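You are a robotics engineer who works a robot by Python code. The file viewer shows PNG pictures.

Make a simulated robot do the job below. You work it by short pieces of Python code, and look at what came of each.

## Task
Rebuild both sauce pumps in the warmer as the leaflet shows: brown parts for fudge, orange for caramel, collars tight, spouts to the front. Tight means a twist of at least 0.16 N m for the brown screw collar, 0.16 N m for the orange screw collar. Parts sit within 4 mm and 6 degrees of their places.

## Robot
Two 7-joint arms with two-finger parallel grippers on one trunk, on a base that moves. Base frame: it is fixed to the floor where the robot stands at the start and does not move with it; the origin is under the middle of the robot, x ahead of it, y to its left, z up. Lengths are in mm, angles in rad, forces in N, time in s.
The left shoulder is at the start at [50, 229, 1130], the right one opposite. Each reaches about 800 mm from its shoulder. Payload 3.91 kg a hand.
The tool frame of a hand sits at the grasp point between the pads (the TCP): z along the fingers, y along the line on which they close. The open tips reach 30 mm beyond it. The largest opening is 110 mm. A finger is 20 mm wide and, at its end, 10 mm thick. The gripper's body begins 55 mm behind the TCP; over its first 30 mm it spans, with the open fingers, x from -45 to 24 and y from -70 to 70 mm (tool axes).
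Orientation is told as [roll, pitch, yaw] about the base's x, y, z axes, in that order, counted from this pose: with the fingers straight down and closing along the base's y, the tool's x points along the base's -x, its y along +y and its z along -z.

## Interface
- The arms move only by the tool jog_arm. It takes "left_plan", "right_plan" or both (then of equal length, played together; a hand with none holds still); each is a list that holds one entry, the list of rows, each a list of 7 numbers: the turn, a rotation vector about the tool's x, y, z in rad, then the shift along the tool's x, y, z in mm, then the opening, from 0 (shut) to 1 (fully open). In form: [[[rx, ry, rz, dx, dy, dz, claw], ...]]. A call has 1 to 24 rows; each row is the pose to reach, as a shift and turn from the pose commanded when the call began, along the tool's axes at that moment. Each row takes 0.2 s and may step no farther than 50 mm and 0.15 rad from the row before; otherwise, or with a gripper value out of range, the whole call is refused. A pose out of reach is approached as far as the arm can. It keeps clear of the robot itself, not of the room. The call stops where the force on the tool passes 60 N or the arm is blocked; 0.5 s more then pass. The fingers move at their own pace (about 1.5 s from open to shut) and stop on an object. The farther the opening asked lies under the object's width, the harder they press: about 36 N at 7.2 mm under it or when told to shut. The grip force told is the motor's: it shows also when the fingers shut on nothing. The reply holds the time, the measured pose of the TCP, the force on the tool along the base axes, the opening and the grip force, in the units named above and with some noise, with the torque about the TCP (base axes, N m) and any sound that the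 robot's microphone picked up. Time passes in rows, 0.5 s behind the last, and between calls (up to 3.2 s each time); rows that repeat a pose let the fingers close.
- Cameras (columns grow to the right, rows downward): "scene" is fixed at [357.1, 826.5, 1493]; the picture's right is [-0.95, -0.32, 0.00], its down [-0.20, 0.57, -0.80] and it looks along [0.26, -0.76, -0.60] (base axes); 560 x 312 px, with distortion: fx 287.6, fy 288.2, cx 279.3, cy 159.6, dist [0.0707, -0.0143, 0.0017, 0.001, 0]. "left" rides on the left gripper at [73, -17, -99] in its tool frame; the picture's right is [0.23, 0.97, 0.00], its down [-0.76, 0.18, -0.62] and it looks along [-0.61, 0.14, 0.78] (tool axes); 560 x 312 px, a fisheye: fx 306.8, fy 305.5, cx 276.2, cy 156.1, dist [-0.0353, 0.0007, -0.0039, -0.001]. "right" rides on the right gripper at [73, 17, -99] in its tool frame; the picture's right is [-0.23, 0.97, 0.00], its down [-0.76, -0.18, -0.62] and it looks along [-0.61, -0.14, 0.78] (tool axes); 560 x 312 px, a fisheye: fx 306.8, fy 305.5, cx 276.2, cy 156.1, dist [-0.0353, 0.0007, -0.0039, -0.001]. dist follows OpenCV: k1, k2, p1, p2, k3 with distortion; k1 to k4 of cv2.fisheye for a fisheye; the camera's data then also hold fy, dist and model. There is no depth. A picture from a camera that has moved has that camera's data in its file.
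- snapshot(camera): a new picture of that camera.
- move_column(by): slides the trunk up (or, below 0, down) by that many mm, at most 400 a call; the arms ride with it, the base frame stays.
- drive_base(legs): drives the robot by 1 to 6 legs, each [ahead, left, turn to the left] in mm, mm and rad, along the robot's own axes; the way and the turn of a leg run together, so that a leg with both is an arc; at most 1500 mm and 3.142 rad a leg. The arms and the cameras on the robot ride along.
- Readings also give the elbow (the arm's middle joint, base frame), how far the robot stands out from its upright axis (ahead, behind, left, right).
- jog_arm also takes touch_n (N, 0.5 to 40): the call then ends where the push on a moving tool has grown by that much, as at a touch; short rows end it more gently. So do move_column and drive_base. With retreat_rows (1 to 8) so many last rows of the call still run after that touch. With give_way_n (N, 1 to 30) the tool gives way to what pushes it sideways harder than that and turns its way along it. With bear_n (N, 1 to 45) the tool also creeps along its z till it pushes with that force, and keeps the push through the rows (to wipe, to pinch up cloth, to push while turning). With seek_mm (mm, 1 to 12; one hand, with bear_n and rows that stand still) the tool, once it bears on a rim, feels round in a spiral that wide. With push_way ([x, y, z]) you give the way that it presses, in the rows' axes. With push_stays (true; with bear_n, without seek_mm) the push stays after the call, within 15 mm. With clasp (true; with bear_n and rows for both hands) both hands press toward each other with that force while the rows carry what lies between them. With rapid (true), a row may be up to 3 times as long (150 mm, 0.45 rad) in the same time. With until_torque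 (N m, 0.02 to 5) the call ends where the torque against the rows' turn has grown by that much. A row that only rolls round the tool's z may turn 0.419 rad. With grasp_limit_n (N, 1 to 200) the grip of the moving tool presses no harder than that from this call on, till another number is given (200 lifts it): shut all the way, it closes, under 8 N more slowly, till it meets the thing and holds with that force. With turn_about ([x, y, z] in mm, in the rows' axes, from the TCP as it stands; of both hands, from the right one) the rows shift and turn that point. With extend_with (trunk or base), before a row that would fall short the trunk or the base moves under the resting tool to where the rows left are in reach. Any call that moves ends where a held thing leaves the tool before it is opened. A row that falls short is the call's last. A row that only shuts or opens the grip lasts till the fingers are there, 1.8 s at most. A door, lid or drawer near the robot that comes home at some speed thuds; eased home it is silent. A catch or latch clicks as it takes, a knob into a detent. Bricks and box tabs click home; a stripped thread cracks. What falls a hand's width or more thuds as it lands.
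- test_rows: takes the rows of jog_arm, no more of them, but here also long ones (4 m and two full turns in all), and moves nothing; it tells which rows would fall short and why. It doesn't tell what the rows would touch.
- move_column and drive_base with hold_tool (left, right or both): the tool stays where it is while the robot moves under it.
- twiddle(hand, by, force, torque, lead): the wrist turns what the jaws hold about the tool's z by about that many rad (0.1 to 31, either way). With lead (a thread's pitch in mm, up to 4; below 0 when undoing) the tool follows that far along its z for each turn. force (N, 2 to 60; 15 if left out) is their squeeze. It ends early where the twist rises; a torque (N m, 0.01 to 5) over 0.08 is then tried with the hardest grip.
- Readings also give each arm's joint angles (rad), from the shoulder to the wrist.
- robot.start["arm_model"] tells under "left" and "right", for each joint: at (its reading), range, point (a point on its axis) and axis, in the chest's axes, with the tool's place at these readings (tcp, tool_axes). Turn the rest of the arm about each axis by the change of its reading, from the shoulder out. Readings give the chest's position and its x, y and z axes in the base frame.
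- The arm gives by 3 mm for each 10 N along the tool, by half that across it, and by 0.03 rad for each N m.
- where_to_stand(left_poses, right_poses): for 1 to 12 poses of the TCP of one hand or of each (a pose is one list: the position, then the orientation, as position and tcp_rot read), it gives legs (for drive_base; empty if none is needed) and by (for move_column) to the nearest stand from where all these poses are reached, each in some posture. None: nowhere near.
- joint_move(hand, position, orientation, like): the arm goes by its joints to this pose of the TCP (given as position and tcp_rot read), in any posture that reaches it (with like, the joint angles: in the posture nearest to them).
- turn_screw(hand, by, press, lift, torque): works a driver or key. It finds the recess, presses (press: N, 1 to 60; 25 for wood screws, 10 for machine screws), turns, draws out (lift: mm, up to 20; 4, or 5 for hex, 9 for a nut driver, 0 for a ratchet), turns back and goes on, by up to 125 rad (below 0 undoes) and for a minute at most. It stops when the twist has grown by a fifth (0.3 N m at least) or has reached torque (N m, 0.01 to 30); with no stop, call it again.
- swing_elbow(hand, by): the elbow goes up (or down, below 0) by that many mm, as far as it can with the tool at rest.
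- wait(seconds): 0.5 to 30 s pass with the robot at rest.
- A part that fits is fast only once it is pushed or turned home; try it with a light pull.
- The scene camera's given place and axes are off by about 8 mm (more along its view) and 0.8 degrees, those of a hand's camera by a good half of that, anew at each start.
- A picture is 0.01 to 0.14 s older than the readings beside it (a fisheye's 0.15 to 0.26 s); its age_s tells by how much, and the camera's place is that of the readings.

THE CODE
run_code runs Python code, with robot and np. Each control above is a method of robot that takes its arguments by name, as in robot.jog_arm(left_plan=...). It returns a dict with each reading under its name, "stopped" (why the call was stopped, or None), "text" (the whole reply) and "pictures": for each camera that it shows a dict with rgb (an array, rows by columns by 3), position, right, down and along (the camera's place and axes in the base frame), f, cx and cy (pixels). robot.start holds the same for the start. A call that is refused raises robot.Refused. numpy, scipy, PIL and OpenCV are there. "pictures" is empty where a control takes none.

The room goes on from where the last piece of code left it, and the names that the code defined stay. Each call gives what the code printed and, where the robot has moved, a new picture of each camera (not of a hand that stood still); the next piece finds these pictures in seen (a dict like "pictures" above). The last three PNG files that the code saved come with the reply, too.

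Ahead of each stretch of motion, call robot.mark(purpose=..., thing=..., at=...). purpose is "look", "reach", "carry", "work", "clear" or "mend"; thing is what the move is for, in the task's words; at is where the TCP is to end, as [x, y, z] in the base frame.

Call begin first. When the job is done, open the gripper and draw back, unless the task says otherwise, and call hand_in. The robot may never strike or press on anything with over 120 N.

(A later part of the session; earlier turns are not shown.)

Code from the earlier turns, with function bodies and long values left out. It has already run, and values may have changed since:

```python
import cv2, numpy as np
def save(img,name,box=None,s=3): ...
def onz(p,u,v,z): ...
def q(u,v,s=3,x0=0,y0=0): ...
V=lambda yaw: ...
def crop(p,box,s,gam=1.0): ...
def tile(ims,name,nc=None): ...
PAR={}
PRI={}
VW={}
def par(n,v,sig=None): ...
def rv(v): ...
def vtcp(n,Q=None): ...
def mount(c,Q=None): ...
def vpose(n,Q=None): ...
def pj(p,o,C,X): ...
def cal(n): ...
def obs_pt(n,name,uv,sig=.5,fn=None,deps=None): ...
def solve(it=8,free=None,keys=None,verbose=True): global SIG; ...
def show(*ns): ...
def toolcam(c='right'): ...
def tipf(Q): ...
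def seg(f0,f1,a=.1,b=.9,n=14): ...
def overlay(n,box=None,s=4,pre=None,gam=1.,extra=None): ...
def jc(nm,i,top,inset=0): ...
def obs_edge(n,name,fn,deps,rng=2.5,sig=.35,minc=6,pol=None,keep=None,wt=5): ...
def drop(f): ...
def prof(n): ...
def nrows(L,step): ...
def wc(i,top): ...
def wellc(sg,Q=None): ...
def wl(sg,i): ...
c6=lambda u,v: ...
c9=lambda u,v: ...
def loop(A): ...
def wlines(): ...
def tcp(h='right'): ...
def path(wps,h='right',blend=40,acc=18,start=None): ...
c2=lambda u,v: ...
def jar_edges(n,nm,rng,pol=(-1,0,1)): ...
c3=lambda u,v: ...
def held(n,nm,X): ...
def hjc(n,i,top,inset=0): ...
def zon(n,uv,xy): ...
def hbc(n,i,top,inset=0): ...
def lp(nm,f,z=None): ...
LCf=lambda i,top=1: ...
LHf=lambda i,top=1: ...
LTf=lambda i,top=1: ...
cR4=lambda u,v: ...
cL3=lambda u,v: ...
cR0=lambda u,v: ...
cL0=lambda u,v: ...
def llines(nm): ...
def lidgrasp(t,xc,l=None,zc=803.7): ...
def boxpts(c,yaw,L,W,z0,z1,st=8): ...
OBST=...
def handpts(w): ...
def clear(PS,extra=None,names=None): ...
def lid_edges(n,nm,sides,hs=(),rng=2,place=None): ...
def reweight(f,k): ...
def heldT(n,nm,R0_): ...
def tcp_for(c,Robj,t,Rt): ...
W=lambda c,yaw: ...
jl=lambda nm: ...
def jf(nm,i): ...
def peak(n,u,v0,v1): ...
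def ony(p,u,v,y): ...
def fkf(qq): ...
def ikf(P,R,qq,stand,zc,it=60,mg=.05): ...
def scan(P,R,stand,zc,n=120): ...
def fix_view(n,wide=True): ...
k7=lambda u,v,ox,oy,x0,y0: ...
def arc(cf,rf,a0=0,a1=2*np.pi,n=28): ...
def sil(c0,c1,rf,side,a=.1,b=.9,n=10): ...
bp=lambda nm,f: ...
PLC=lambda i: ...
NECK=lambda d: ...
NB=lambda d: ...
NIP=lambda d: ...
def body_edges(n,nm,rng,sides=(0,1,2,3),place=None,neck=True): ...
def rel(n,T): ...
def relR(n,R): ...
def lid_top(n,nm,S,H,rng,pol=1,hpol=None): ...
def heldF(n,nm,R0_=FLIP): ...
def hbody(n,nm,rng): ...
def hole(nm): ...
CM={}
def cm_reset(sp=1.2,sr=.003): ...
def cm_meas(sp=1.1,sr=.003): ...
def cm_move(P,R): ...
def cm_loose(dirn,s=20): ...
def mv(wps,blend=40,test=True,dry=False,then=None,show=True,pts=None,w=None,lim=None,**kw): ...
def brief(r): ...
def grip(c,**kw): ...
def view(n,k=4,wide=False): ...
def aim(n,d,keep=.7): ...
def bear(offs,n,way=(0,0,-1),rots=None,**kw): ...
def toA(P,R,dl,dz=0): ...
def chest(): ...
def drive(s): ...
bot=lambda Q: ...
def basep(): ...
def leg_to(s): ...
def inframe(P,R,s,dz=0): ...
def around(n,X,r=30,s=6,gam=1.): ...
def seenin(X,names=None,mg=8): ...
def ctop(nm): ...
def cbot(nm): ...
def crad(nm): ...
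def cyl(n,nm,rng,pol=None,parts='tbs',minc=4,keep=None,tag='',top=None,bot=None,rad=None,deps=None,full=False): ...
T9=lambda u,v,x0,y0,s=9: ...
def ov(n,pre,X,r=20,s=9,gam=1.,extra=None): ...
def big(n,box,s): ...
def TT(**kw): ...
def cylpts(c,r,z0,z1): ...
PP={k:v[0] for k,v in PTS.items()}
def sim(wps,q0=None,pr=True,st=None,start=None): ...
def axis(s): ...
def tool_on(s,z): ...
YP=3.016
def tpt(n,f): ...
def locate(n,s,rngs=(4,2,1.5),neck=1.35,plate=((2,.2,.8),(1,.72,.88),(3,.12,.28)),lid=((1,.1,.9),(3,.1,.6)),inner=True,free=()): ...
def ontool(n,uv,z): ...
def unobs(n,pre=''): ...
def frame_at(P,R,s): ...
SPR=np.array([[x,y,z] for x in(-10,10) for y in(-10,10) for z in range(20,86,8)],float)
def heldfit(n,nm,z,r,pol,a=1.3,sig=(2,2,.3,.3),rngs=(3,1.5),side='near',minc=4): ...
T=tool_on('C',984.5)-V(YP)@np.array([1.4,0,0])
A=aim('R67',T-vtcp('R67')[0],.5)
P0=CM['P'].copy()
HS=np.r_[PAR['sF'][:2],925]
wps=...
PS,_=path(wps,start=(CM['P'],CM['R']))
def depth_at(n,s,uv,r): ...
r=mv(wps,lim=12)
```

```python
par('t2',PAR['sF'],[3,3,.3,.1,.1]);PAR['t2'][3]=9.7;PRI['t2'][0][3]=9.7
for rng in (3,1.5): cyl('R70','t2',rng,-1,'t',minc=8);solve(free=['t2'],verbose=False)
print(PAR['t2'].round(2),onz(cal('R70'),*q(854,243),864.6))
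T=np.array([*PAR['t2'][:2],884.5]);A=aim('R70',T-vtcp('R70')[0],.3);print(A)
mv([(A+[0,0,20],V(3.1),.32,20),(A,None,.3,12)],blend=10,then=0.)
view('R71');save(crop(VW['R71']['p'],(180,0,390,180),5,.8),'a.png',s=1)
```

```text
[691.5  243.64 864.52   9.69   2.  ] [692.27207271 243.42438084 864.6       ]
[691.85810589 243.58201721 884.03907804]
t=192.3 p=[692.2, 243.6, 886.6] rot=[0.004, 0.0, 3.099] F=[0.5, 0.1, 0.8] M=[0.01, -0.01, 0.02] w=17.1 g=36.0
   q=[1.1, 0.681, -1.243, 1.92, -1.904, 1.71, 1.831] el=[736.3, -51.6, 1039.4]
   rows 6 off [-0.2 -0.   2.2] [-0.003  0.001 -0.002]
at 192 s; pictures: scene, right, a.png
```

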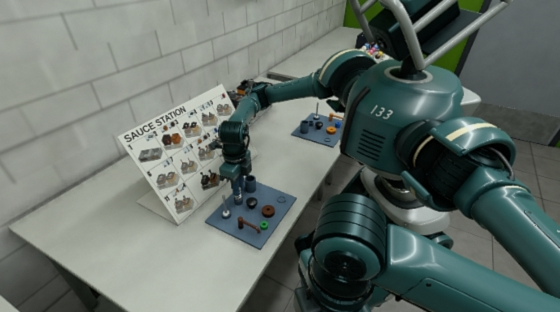

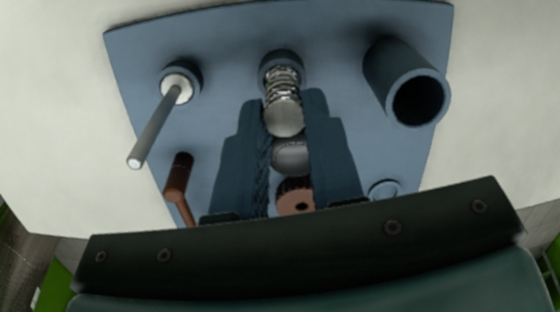

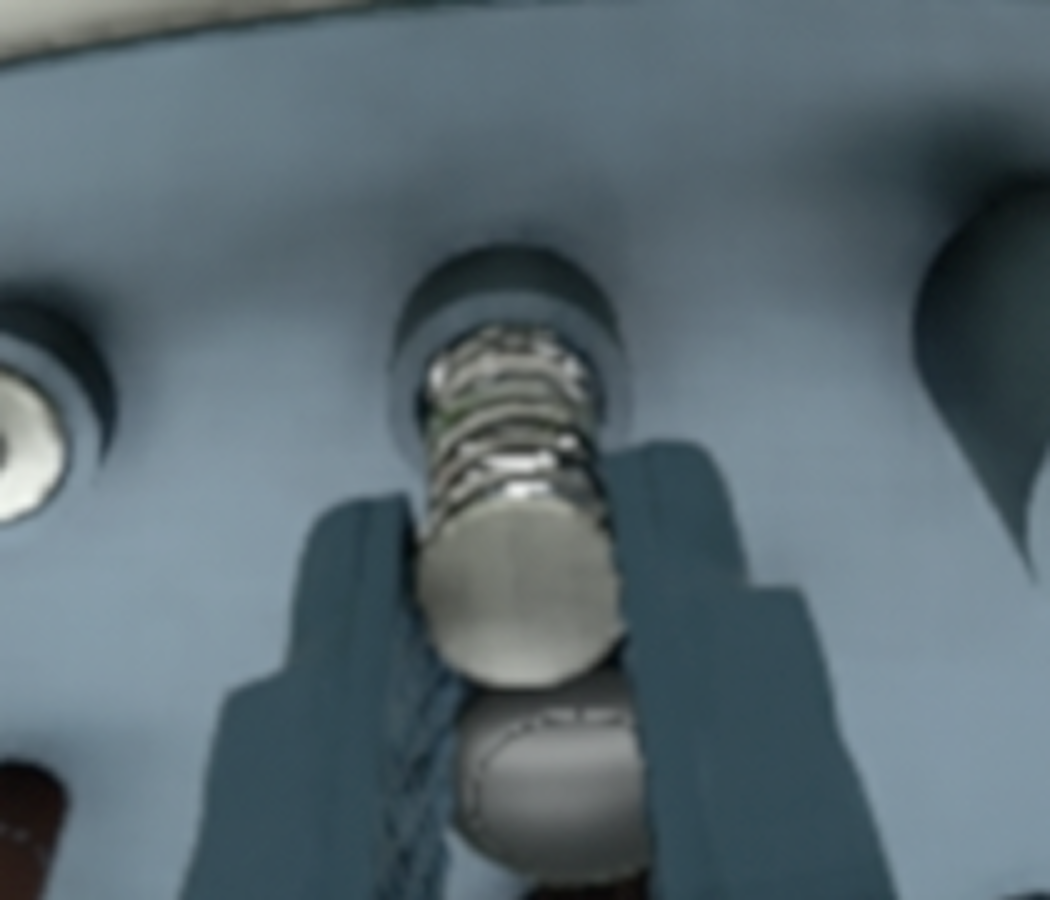

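```python
robot.mark(purpose='carry',thing='spring for fudge',at=tool_on('F',985).tolist())
OBST.pop('springF');P0=CM['P'].copy();TS=tool_on('F',1046)-V(YP)@np.array([1.2,0,0])
wps=[(P0+[0,0,14],None,0,10),(P0+[0,0,85],None,0,30),([700,90,1010],None,0,47),([735,-70,1035],None,0,47),([815,-200,1056],V(YP),0,47),(TS+[-8,1,9],None,0,47),(TS,None,0,12)]
PS,_=path(wps,blend=30,start=(CM['P'],CM['R']));clear(PS,SPR,names=['leaf','tubeF','plungerF','pumpF','lidF'])
r=mv(wps,blend=30,lim=8,pts=SPR,w=18)
view('R72',wide=True);locate('R72','F',neck=1.2)
save(overlay('R72',(200,0,380,180),5),'a.png',s=1);print(tcp()[0],CM['P'])
```

```text
20 {'leaf': (67, 10), 'lidF': (33, 19), 'pumpF': (12, 19), 'tubeF': (37, 4), 'plungerF': (50, 1)}
t=196.7 p=[936.1, -231.1, 1045.3] rot=[0.004, -0.001, 3.019] F=[-0.1, 0.3, -0.5] M=[-0.03, -0.01, 0.01] w=17.2 g=36.2
   q=[1.272, 1.552, -0.979, 1.166, -1.698, 1.84, 0.349] el=[646.2, -276.8, 1158.4]
   rows 20 off [ 0.3  0.2 -0.2] [-0.004  0.002  0.003]
R72 view shift [-1.419e+00 -9.980e-01 -7.460e-01  2.000e-03  0.000e+00 -1.000e-03] true tcp [ 934.42 -231.62 1045.26]
[ 935.96665419 -230.61122888 1045.84750753] [ 935.76019967 -230.68168867 1045.9938558 ]
at 197 s; pictures: scene, right, a.png
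```

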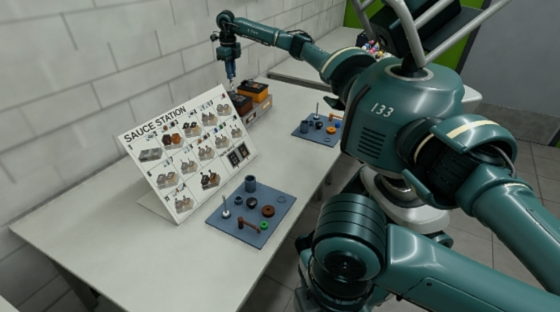

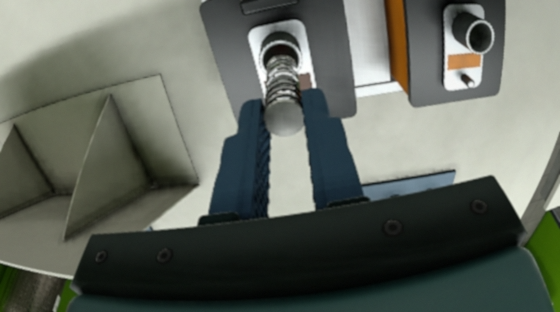

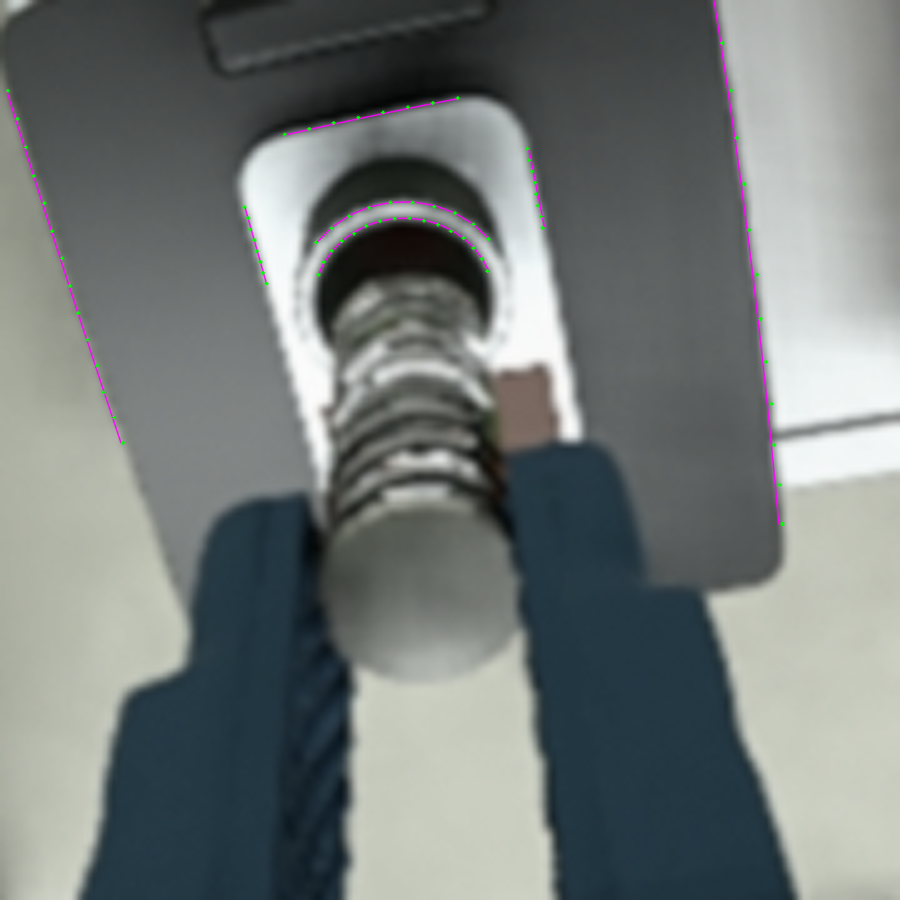

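```python
a,b,c=[ontool('R72',q(*u,5,200,0),82.5) for u in [(407,277),(332,342),(485,342)]];hb_=np.array([a[0]-9.3,(b[1]+c[1])/2,82.5]);print(hb_)
X=tpt('R72',lambda Q:hb_)(PAR);d=axis('F')-X;print(X,d)
A=aim('R72',[d[0],d[1],0],.5);print(A)
r=mv([([A[0],A[1],1038],None,0,5),([A[0],A[1],1024],None,0,6),([A[0],A[1],985],None,0,12)],blend=3,touch_n=4)
view('R73',wide=True);save(crop(VW['R73']['p'],(180,0,390,200),4,.8),'a.png',s=1)
if not r['stopped']:
    robot.mark(purpose='clear',thing='spring for fudge',at=tool_on('F',1005).tolist())
    r=grip(.25);view('R74',wide=True);save(crop(VW['R74']['p'],(180,0,390,200),4,.7),'b.png',s=1)
```

```text
[ 0.90842308 -0.80443999 82.5       ]
[ 935.27635983 -231.00754336  962.75458711] [  1.55245039   0.08400005 -12.59209417]
[ 936.64448615 -231.06749064 1045.62533942]
t=199.6 p=[937.8, -230.2, 984.6] rot=[0.004, -0.001, 3.019] F=[0.5, 0.1, 0.0] M=[0.03, -0.01, 0.0] w=17.2 g=36.3
   q=[1.141, 1.588, -1.086, 1.197, -1.587, 1.628, 0.367] el=[641.3, -277.6, 1155.9]
   rows 9 off [ 0.7  1.  -0.3] [-0.003  0.002  0.001]
grip w 27.4 g 0.0 F [0.0, 0.5, 0.9]
at 200 s; pictures: scene, right, a.png, b.png
```

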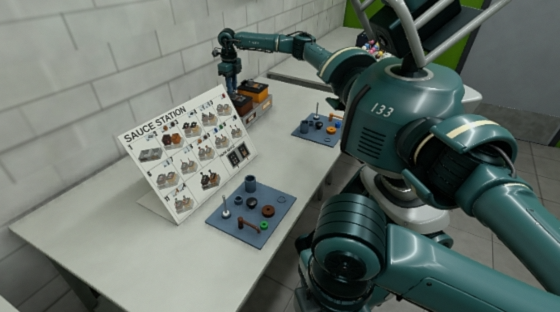

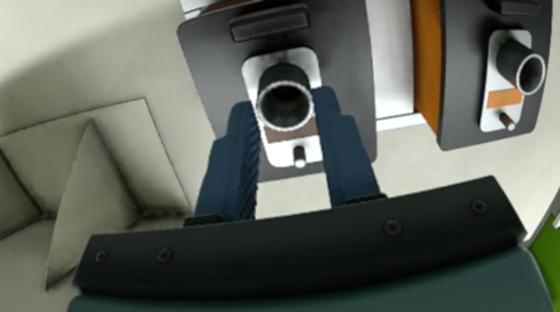

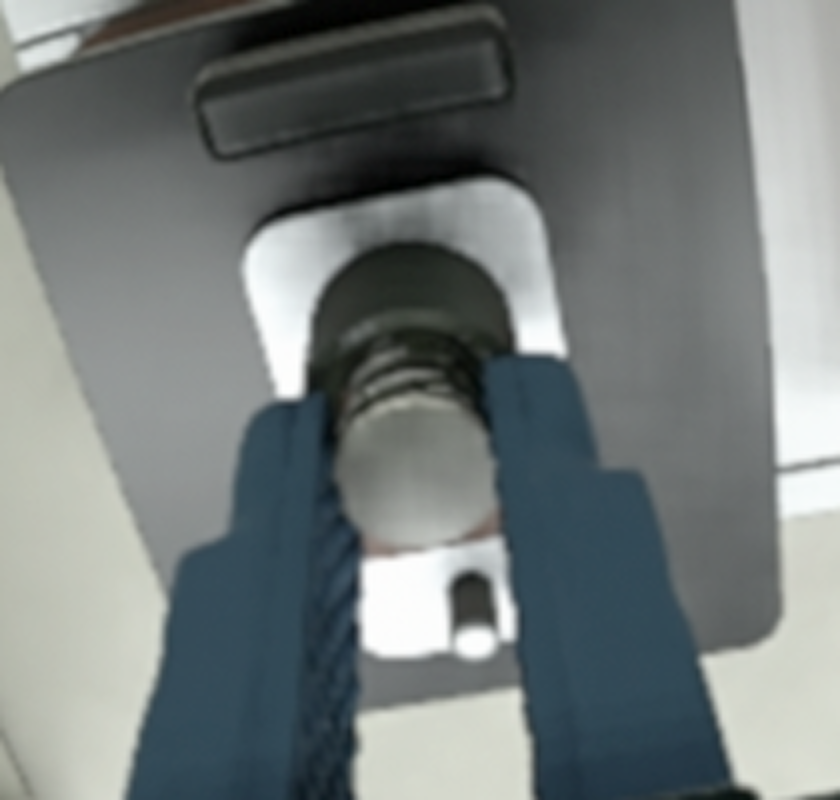

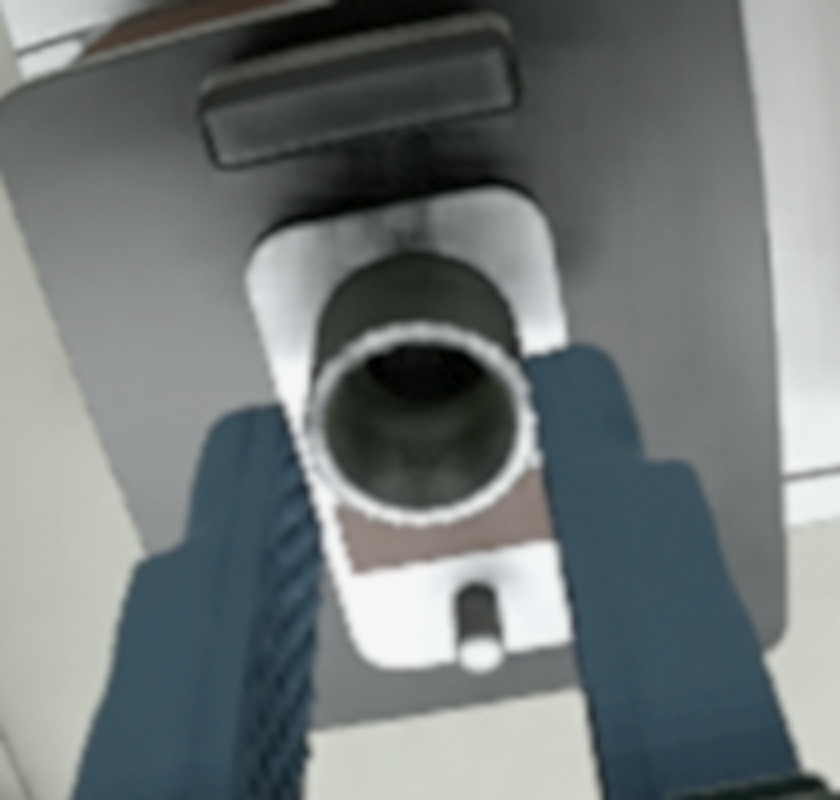

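```python
for rng in (4,2,1.5):
    body_edges('R74','pF',rng,sides=(2,));lid_top('R74','lF',[(1,.3,.9),(3,.1,.55)],[],rng);solve(free=['v_R74'],verbose=False)
print(vtcp('R74')[0],tcp()[0],'cap top z',depth_at('R74','F',q(424,402,4,180,0),9.6))
for s,vs in (('F',['R35','R36','R70','R71','L3','R42']),('C',['R43','R44','R46','R64','R65','R15','R14','R0'])):
    par('g'+s,[*PP['pis'+s][:2],817,10.5,14],[3,3,2,2,.1]);par('o'+s,[*PP['rod'+s][:2],888.5,3.5,40],[3,3,2,1,.1])
    for rng in (3,1.5):
        for n in vs:
            obs_edge(n,'g'+s,arc(ctop('g'+s),crad('g'+s),-2.2,2.2,18),['g'+s],rng,pol=-1,minc=10,wt=8)
            b=(lambda s:lambda Q:np.r_[Q['g'+s][:2],Q['g'+s][2]])(s)
            for sd in (1,-1): obs_edge(n,'o%s%d'%(s,sd),sil(b,ctop('o'+s),crad('o'+s),sd,.35,.95),['o'+s,'g'+s],rng,minc=5,wt=4)
            obs_edge(n,'o'+s+'t',arc(ctop('o'+s),lambda Q,s=s:Q['o'+s][3]-.6,-1.3,1.3,8),['o'+s],rng,pol=-1,minc=10,wt=3)
        solve(free=['g'+s,'o'+s],verbose=False)
    print(PAR['g'+s].round(2),PAR['o'+s].round(2))
mid=lambda s:np.r_[PAR['o'+s][:2],860]
tile([ov(n,('gF','oF'),mid('F'),50,4) for n in ['R35','R36','R70','R71']]+[ov(n,('gC','oC'),mid('C'),50,4) for n in ['R43','R46','R65','R15']],'a.png',4)
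```

```text
[ 936.37107739 -230.4939775   983.24821839] [ 937.38685808 -229.95503596  984.70062528] cap top z 925.25
[704.66 308.57 817.11  10.21  14.  ] [704.74 308.21 890.32   3.83  40.  ]
[ 581.68 -381.07  818.84   10.21   14.  ] [ 581.71 -380.89  890.32    3.71   40.  ]
at 200 s; pictures: a.png
```

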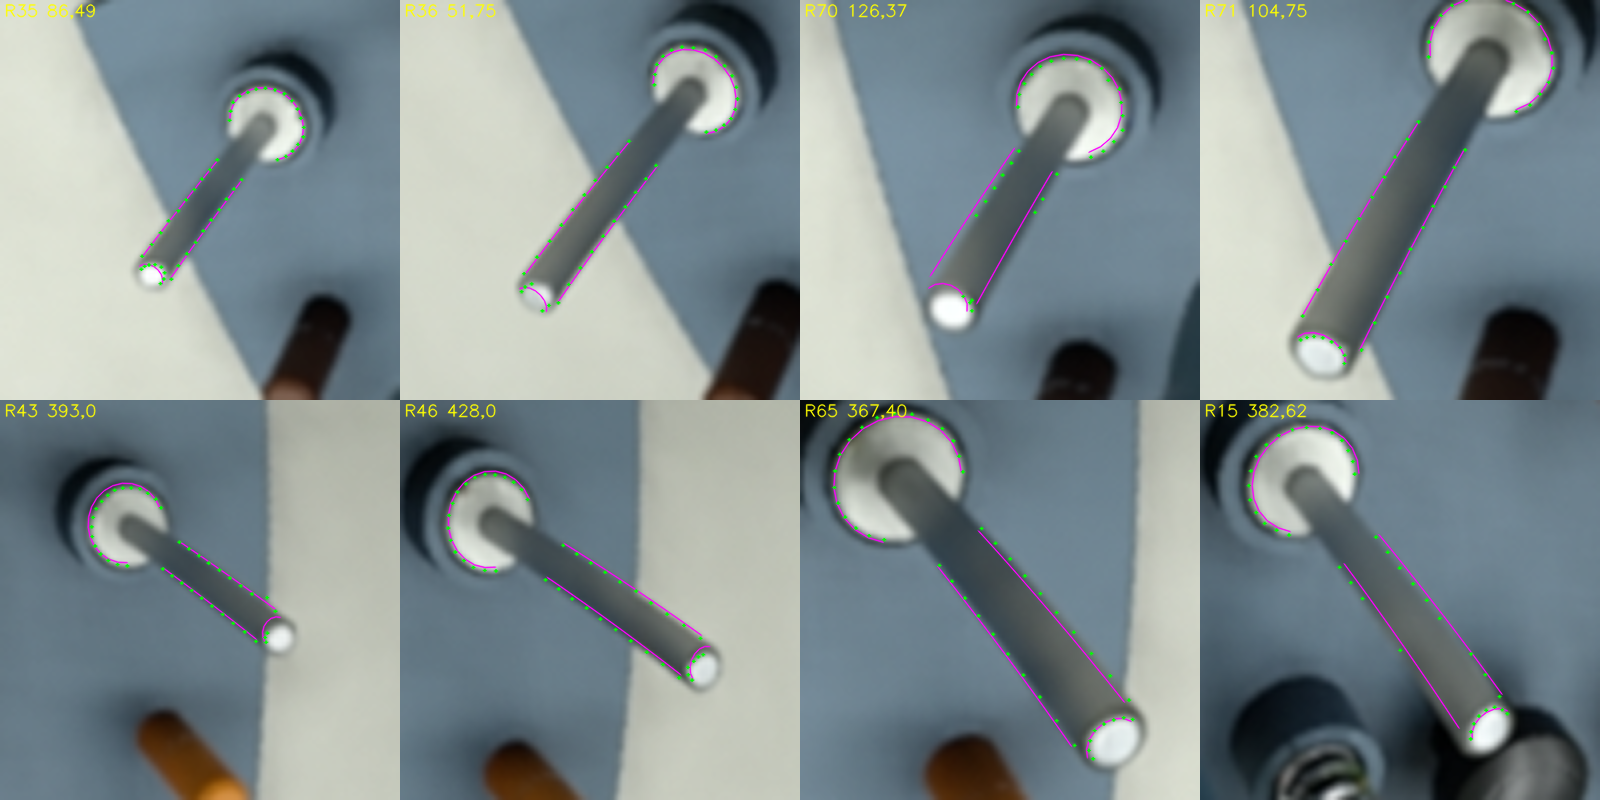

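```python
robot.mark(purpose='reach',thing='plunger for fudge',at=[704.7,308.2,901])
P0=CM['P'].copy();HS=np.r_[PAR['oF'][:2],940]
wps=[(P0+[0,0,15],None,.25,15),([800,-190,995],None,.24,47),([728,-50,975],None,.24,47),([700,130,955],None,.24,47),(HS+[-2,-25,4],None,.24,47),(HS,V(3.1),.24,30)]
PS,_=path(wps,start=(CM['P'],CM['R']));clear(PS,names=['leaf','lidF','pumpF','tubeF','plungerF'])
r=mv(wps,lim=12)
view('R75');save(crop(VW['R75']['p'],(100,0,460,200),5,1.),'a.png',s=1)
```

```text
19 {'leaf': (46, 7), 'lidF': (36, 0), 'pumpF': (16, 0), 'tubeF': (62, 13), 'plungerF': (21, 16)}
t=204.2 p=[704.4, 308.5, 941.4] rot=[0.002, 0.0, 3.105] F=[0.7, -1.0, 0.0] M=[-0.02, -0.02, -0.04] w=27.4 g=0.1
   q=[1.267, 0.487, -1.251, 1.686, -1.82, 1.77, 1.799] el=[739.3, 14.8, 1078.2]
   rows 19 off [-0.4  1.1  1.3] [-0.002  0.001  0.005]
at 204 s; pictures: scene, right, a.png
```

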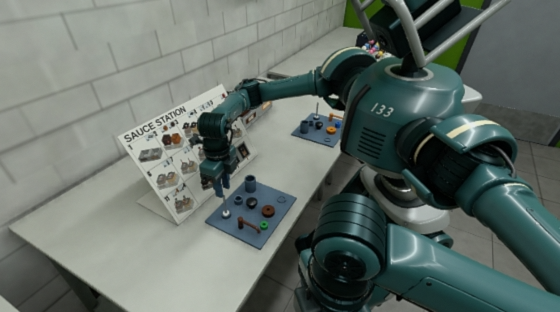

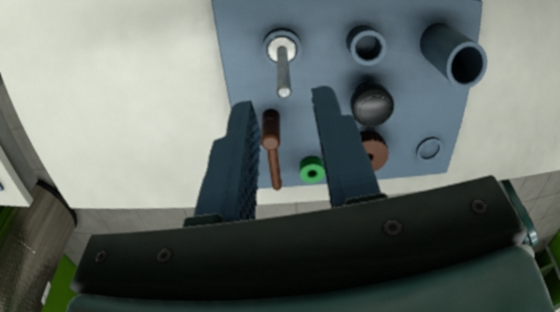

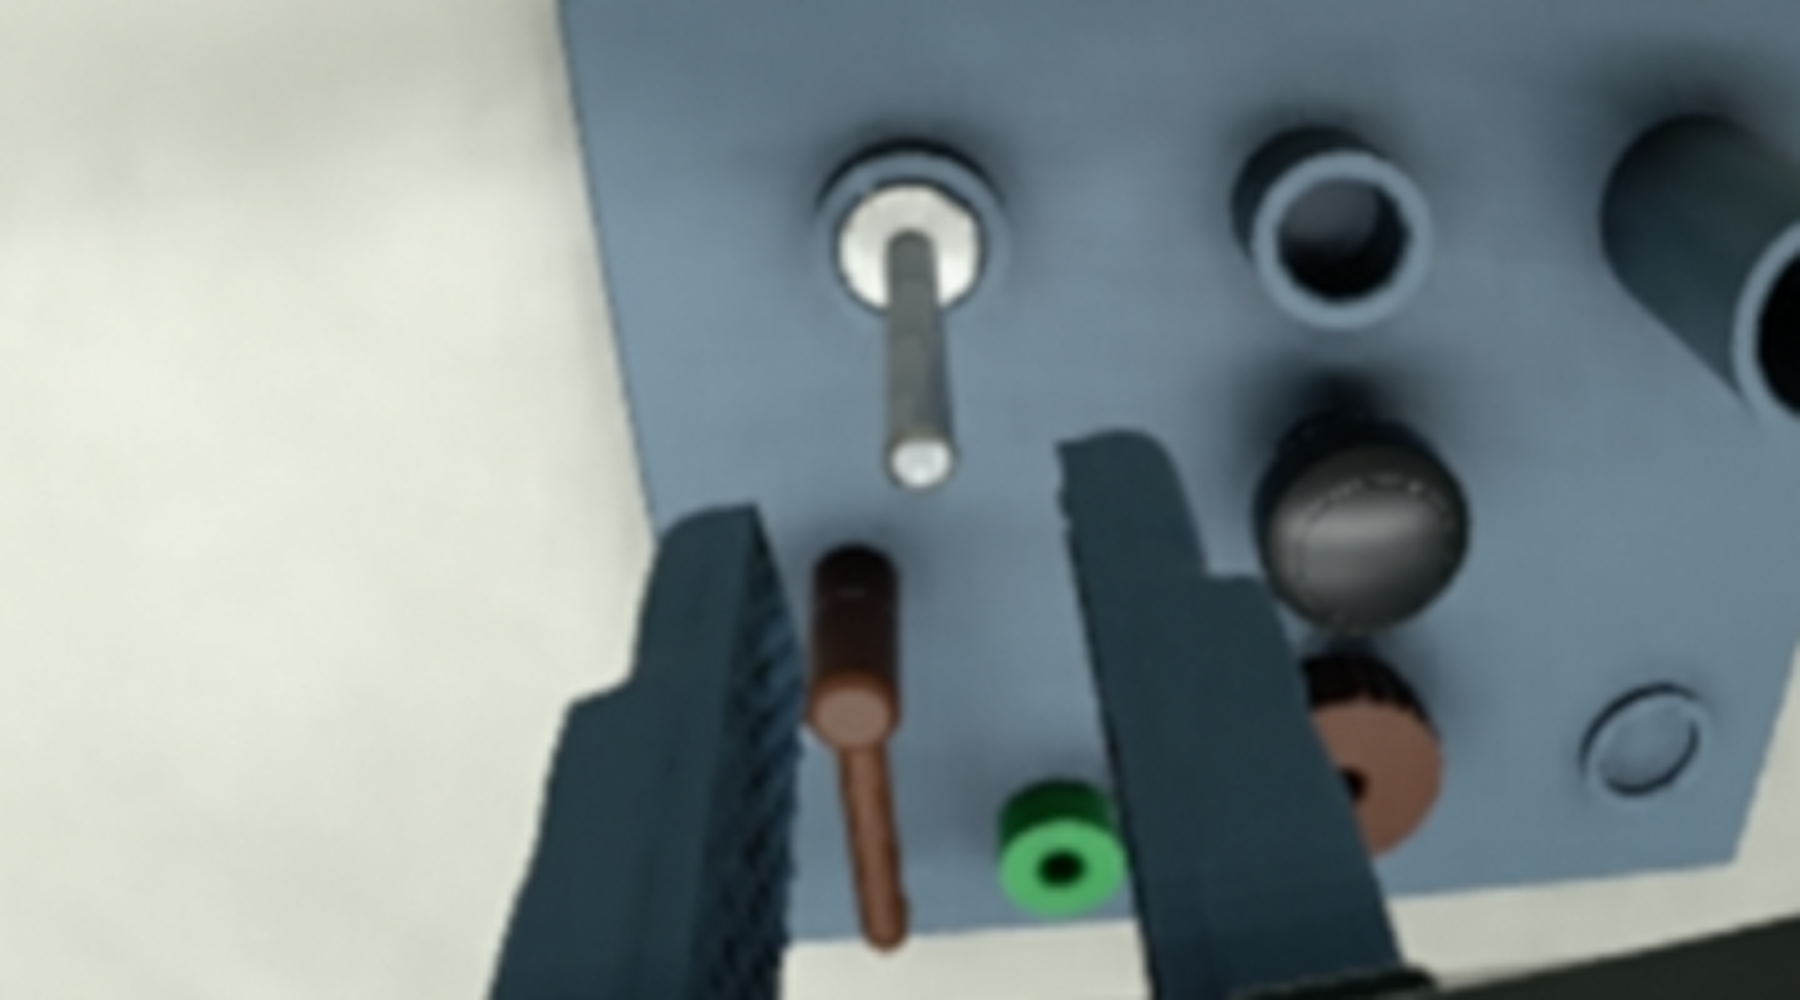

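```python
X=onz(cal('R75'),*q(920,462,5,100,0),890.3);Xp=onz(cal('R75'),*q(910,249,5,100,0),818);print(X,Xp,vtcp('R75')[0],CM['P'])
T=np.r_[(PAR['oF'][:2]+X[:2])/2,901.];A=aim('R75',T-vtcp('R75')[0],.4);print(A)
mv([(A+[0,0,20],V(3.1),.2,20),(A,None,.16,12)],blend=10,then=0.)
view('R76');save(crop(VW['R76']['p'],(180,0,390,180),5,.8),'a.png',s=1)
```

```text
[704.21429427 309.55128703 890.3       ] [704.80958033 309.54486901 818.        ] [704.46607556 309.35149355 941.44189163] [704.5515855  308.33174022 940.2722794 ]
[704.51319117 308.47441197 900.53215511]
t=205.9 p=[703.3, 308.2, 901.0] rot=[0.002, 0.0, 3.105] F=[-0.4, 0.2, -0.4] M=[-0.02, -0.05, 0.0] w=6.6 g=36.2
   q=[1.206, 0.494, -1.292, 1.674, -1.881, 1.7, 1.784] el=[735.6, 11.4, 1060.1]
   rows 6 off [-0.6 -0.2  1.1] [-0.002 -0.     0.004]
at 206 s; pictures: scene, right, a.png
```

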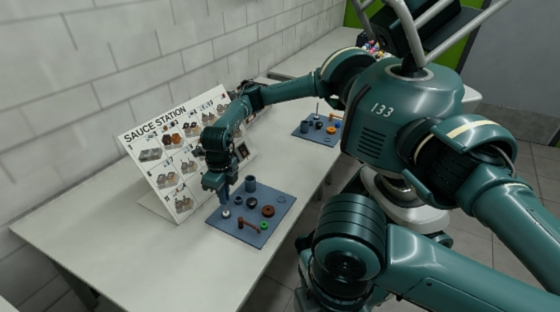

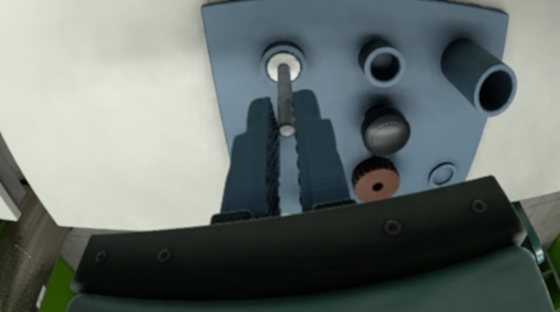

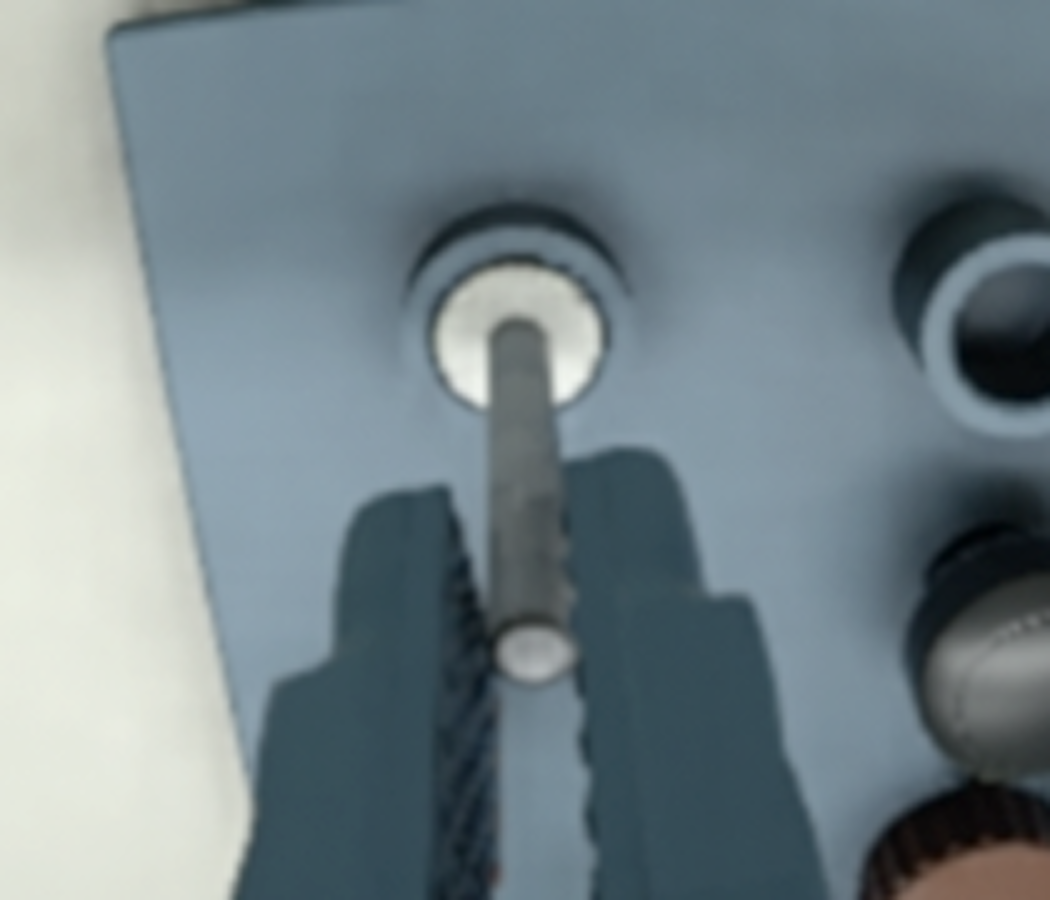

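```python
print(ontool('R76',q(533,654,5,180,0),11.2),ontool('R76',q(519,338,5,180,0),83.5))
robot.mark(purpose='carry',thing='plunger for fudge',at=tool_on('F',1022).tolist())
OBST.pop('plungerF');P0=CM['P'].copy();TS=tool_on('F',1059)-V(YP)@np.array([.8,0,0])
PLG=np.array([[x,y,z] for x in(-11,11) for y in(-11,11) for z in (85,99)]+[[0,0,z] for z in range(20,99,8)],float)
wps=[(P0+[0,0,10],None,0,8),(P0+[0,0,70],None,0,30),([702,130,1010],None,0,47),([735,-70,1048],None,0,47),([815,-200,1068],V(YP),0,47),(TS+[-8,1,9],None,0,47),(TS,None,0,10)]
PS,_=path(wps,blend=30,start=(CM['P'],CM['R']));clear(PS,PLG,names=['leaf','tubeF','pumpF','lidF','knobF','spoutF'])
r=mv(wps,blend=30,lim=6,pts=PLG,w=8)
view('R77',wide=True);locate('R77','F',neck=1.0)
save(overlay('R77',(200,0,380,180),5),'a.png',s=1);print(tcp()[0],CM['P'])
```

```text
[ 1.07463248  0.48959554 11.2       ] [ 1.37151827  0.51367769 83.5       ]
21 {'leaf': (64, 11), 'lidF': (30, 20), 'pumpF': (10, 20), 'tubeF': (36, 5), 'knobF': (51, 0), 'spoutF': (46, 0)}
t=210.6 p=[936.2, -230.2, 1058.5] rot=[0.002, -0.002, 3.015] F=[0.1, 1.0, -0.7] M=[0.02, 0.03, -0.02] w=6.6 g=36.1
   q=[1.347, 1.534, -0.993, 1.152, -1.731, 1.894, 0.346] el=[653.3, -272.8, 1157.7]
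   rows 21 off [-0.4  0.8 -0.5] [-0.003  0.003 -0.001]
R77 view shift [-6.390e-01 -1.751e+00 -6.090e-01  2.000e-03  0.000e+00 -1.000e-03] true tcp [ 934.59 -231.94 1058.08]
[ 935.61646285 -229.98702529 1058.51351299] [ 935.99684867 -230.70809772 1058.9474938 ]
at 211 s; pictures: scene, right, a.png
```

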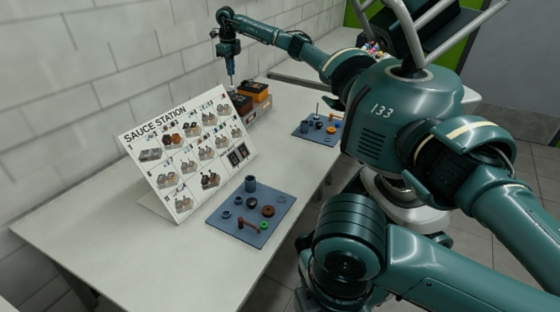

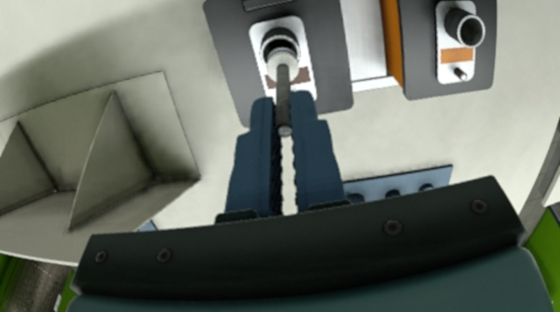

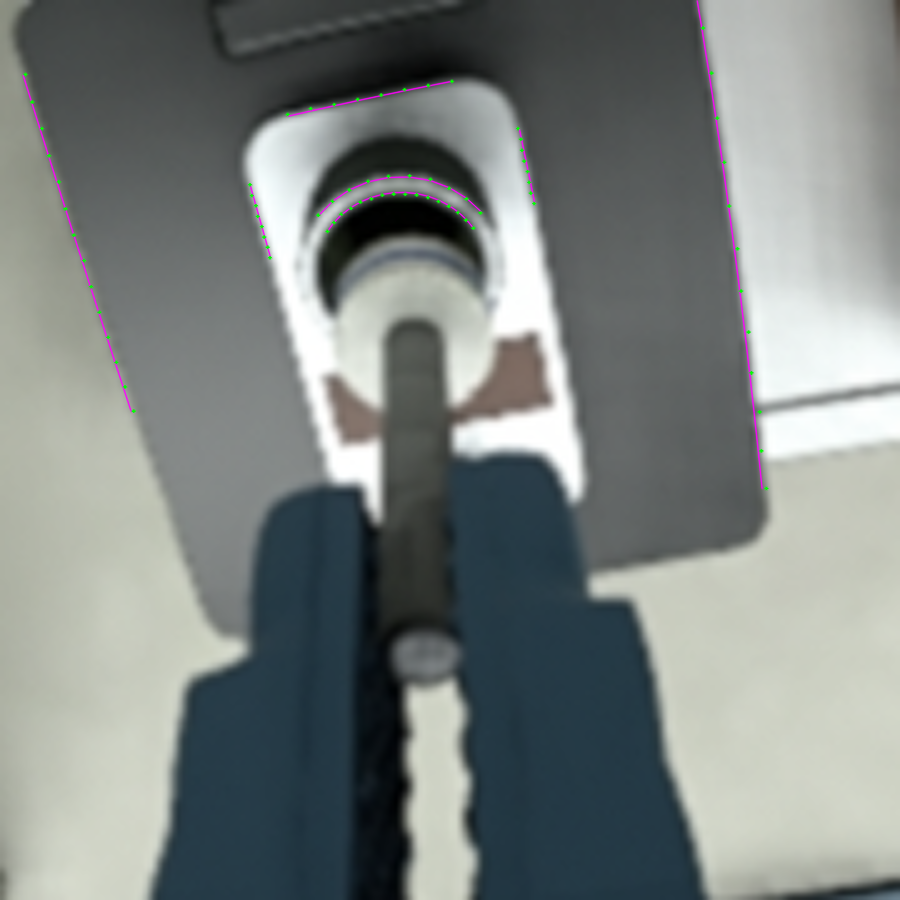

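```python
def piston(n,nm,x0=1.,zt=83.5):
    par(nm,[x0,0,zt,10.3,13],[2,2,.7,.3,2])
    top=tpt(n,lambda Q:Q[nm][:3]);bot=tpt(n,lambda Q:Q[nm][:3]+[0,0,Q[nm][4]])
    for rng in (2.5,1.5):
        obs_edge(n,nm+'b',arc(bot,crad(nm),-.95,.95,12),[nm],rng,pol=-1,minc=10,wt=8)
        obs_edge(n,nm+'t',arc(top,crad(nm),-.9,.9,12),[nm],min(rng,1.5),pol=(-1,-1,-.3),minc=4,wt=8)
        obs_edge(n,nm+'t1',arc(top,crad(nm),2.2,2.7,6),[nm],rng,pol=-1,minc=8,wt=4)
        obs_edge(n,nm+'t2',arc(top,crad(nm),-2.7,-1.9,6),[nm],rng,pol=-1,minc=8,wt=4)
        solve(free=[nm],verbose=False)
    print(PAR[nm].round(2),SIG[nm].round(2));return bot(PAR)
X=piston('R77','hpF');print(X,axis('F')-X)
save(overlay('R77',(240,15,320,95),11),'a.png',s=1)
```

```text
[ 1.13 -0.33 83.43 10.55 12.07] [0.29 0.1  0.69 0.08 0.55]
[ 935.45926982 -231.83500364  962.57509335] [  1.36954039   0.91146033 -12.41260041]
at 211 s; pictures: a.png
```

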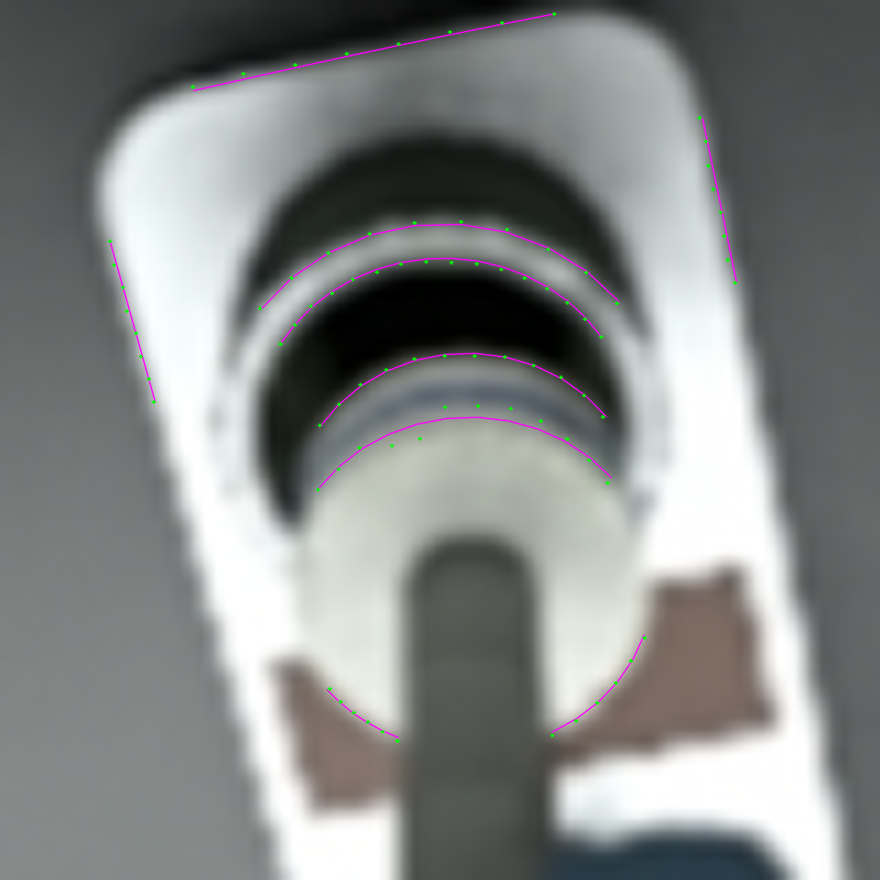

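```python
A=np.array([936.3,-231.1])
r=mv([([*A,1052],None,0,5),([*A,1040],None,0,5),([*A,1014],None,0,6)],blend=2,touch_n=2.5)
view('R78',wide=True);save(crop(VW['R78']['p'],(200,0,380,180),5,.8),'a.png',s=1)
```

```text
t=212.8 p=[937.2, -230.5, 1015.7] rot=[0.005, -0.001, 3.013] F=[-0.2, 0.0, 1.9] M=[0.03, 0.03, -0.02] w=6.6 g=36.4
   q=[1.244, 1.574, -1.066, 1.183, -1.641, 1.738, 0.36] el=[643.2, -280.1, 1155.8]
   rows 9 off [0.5 0.4 1.4] [-0.004  0.001 -0.002]
at 213 s; pictures: scene, right, a.png
```

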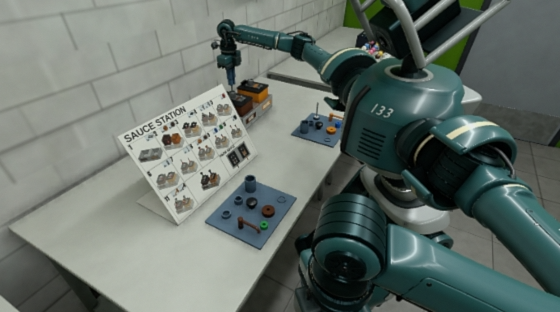

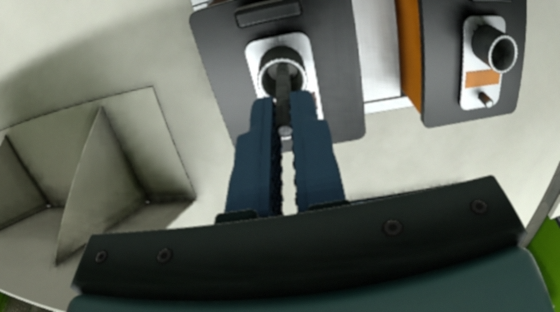

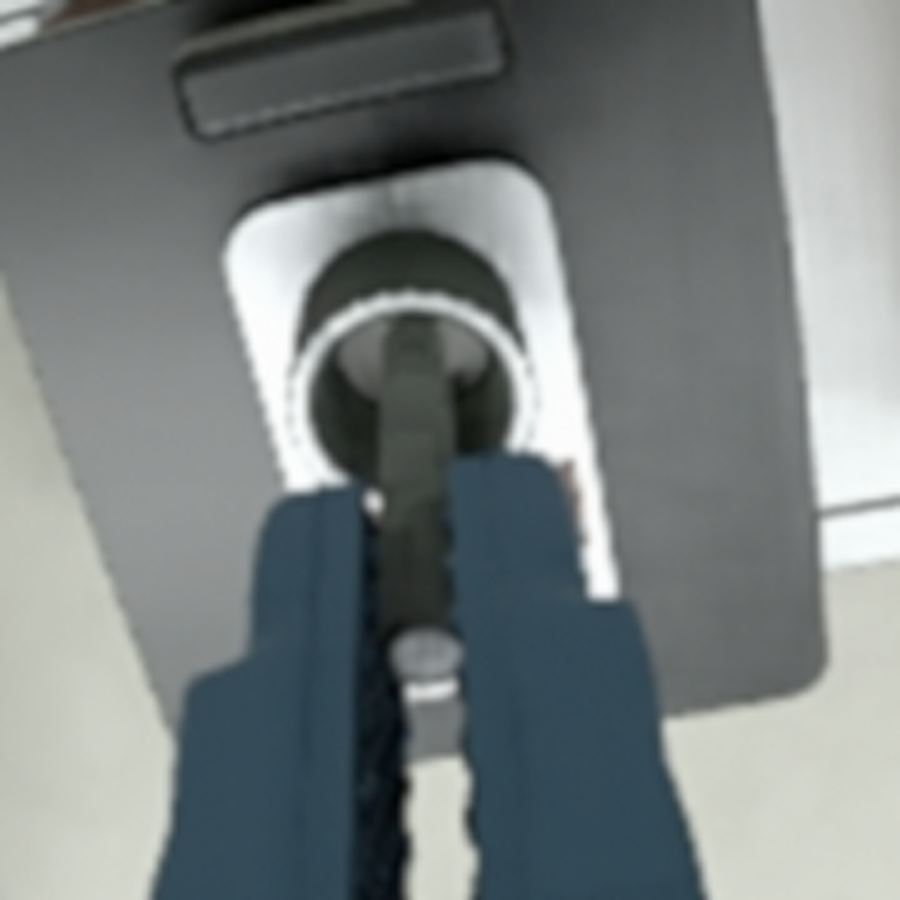

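```python
robot.mark(purpose='clear',thing='plunger for fudge',at=tool_on('F',1058).tolist())
P0=CM['P'].copy()
r=mv([(P0+[0,0,3.2],None,0,2.5)],test=False,then=.16)
view('R79',wide=True)
r=mv([(P0+[0,0,42],None,.2,16)],test=False)
view('R80',wide=True)
tile([crop(VW[n]['p'],(200,0,380,180),5,.8) for n in ('R79','R80')],'a.png',2)
```

```text
t=213.7 p=[937.0, -231.3, 1016.2] rot=[0.005, -0.003, 3.013] F=[0.1, -0.7, 0.9] M=[0.01, 0.01, -0.03] w=17.4 g=0.1
   q=[1.248, 1.569, -1.061, 1.176, -1.648, 1.747, 0.358] el=[646.7, -279.5, 1157.4]
   rows 3 off [ 0.7 -0.2 -1.1] [-0.004  0.003 -0.002]
t=214.9 p=[937.6, -232.3, 1056.5] rot=[0.005, -0.003, 3.013] F=[0.2, 0.7, 0.4] M=[0.0, -0.01, 0.01] w=21.6 g=0.1
   q=[1.323, 1.534, -0.976, 1.145, -1.731, 1.885, 0.34] el=[653.9, -274.4, 1154.2]
   rows 4 off [ 0.6 -0.8 -0.1] [-0.003  0.002 -0.002]
at 215 s; pictures: scene, right, a.png
```

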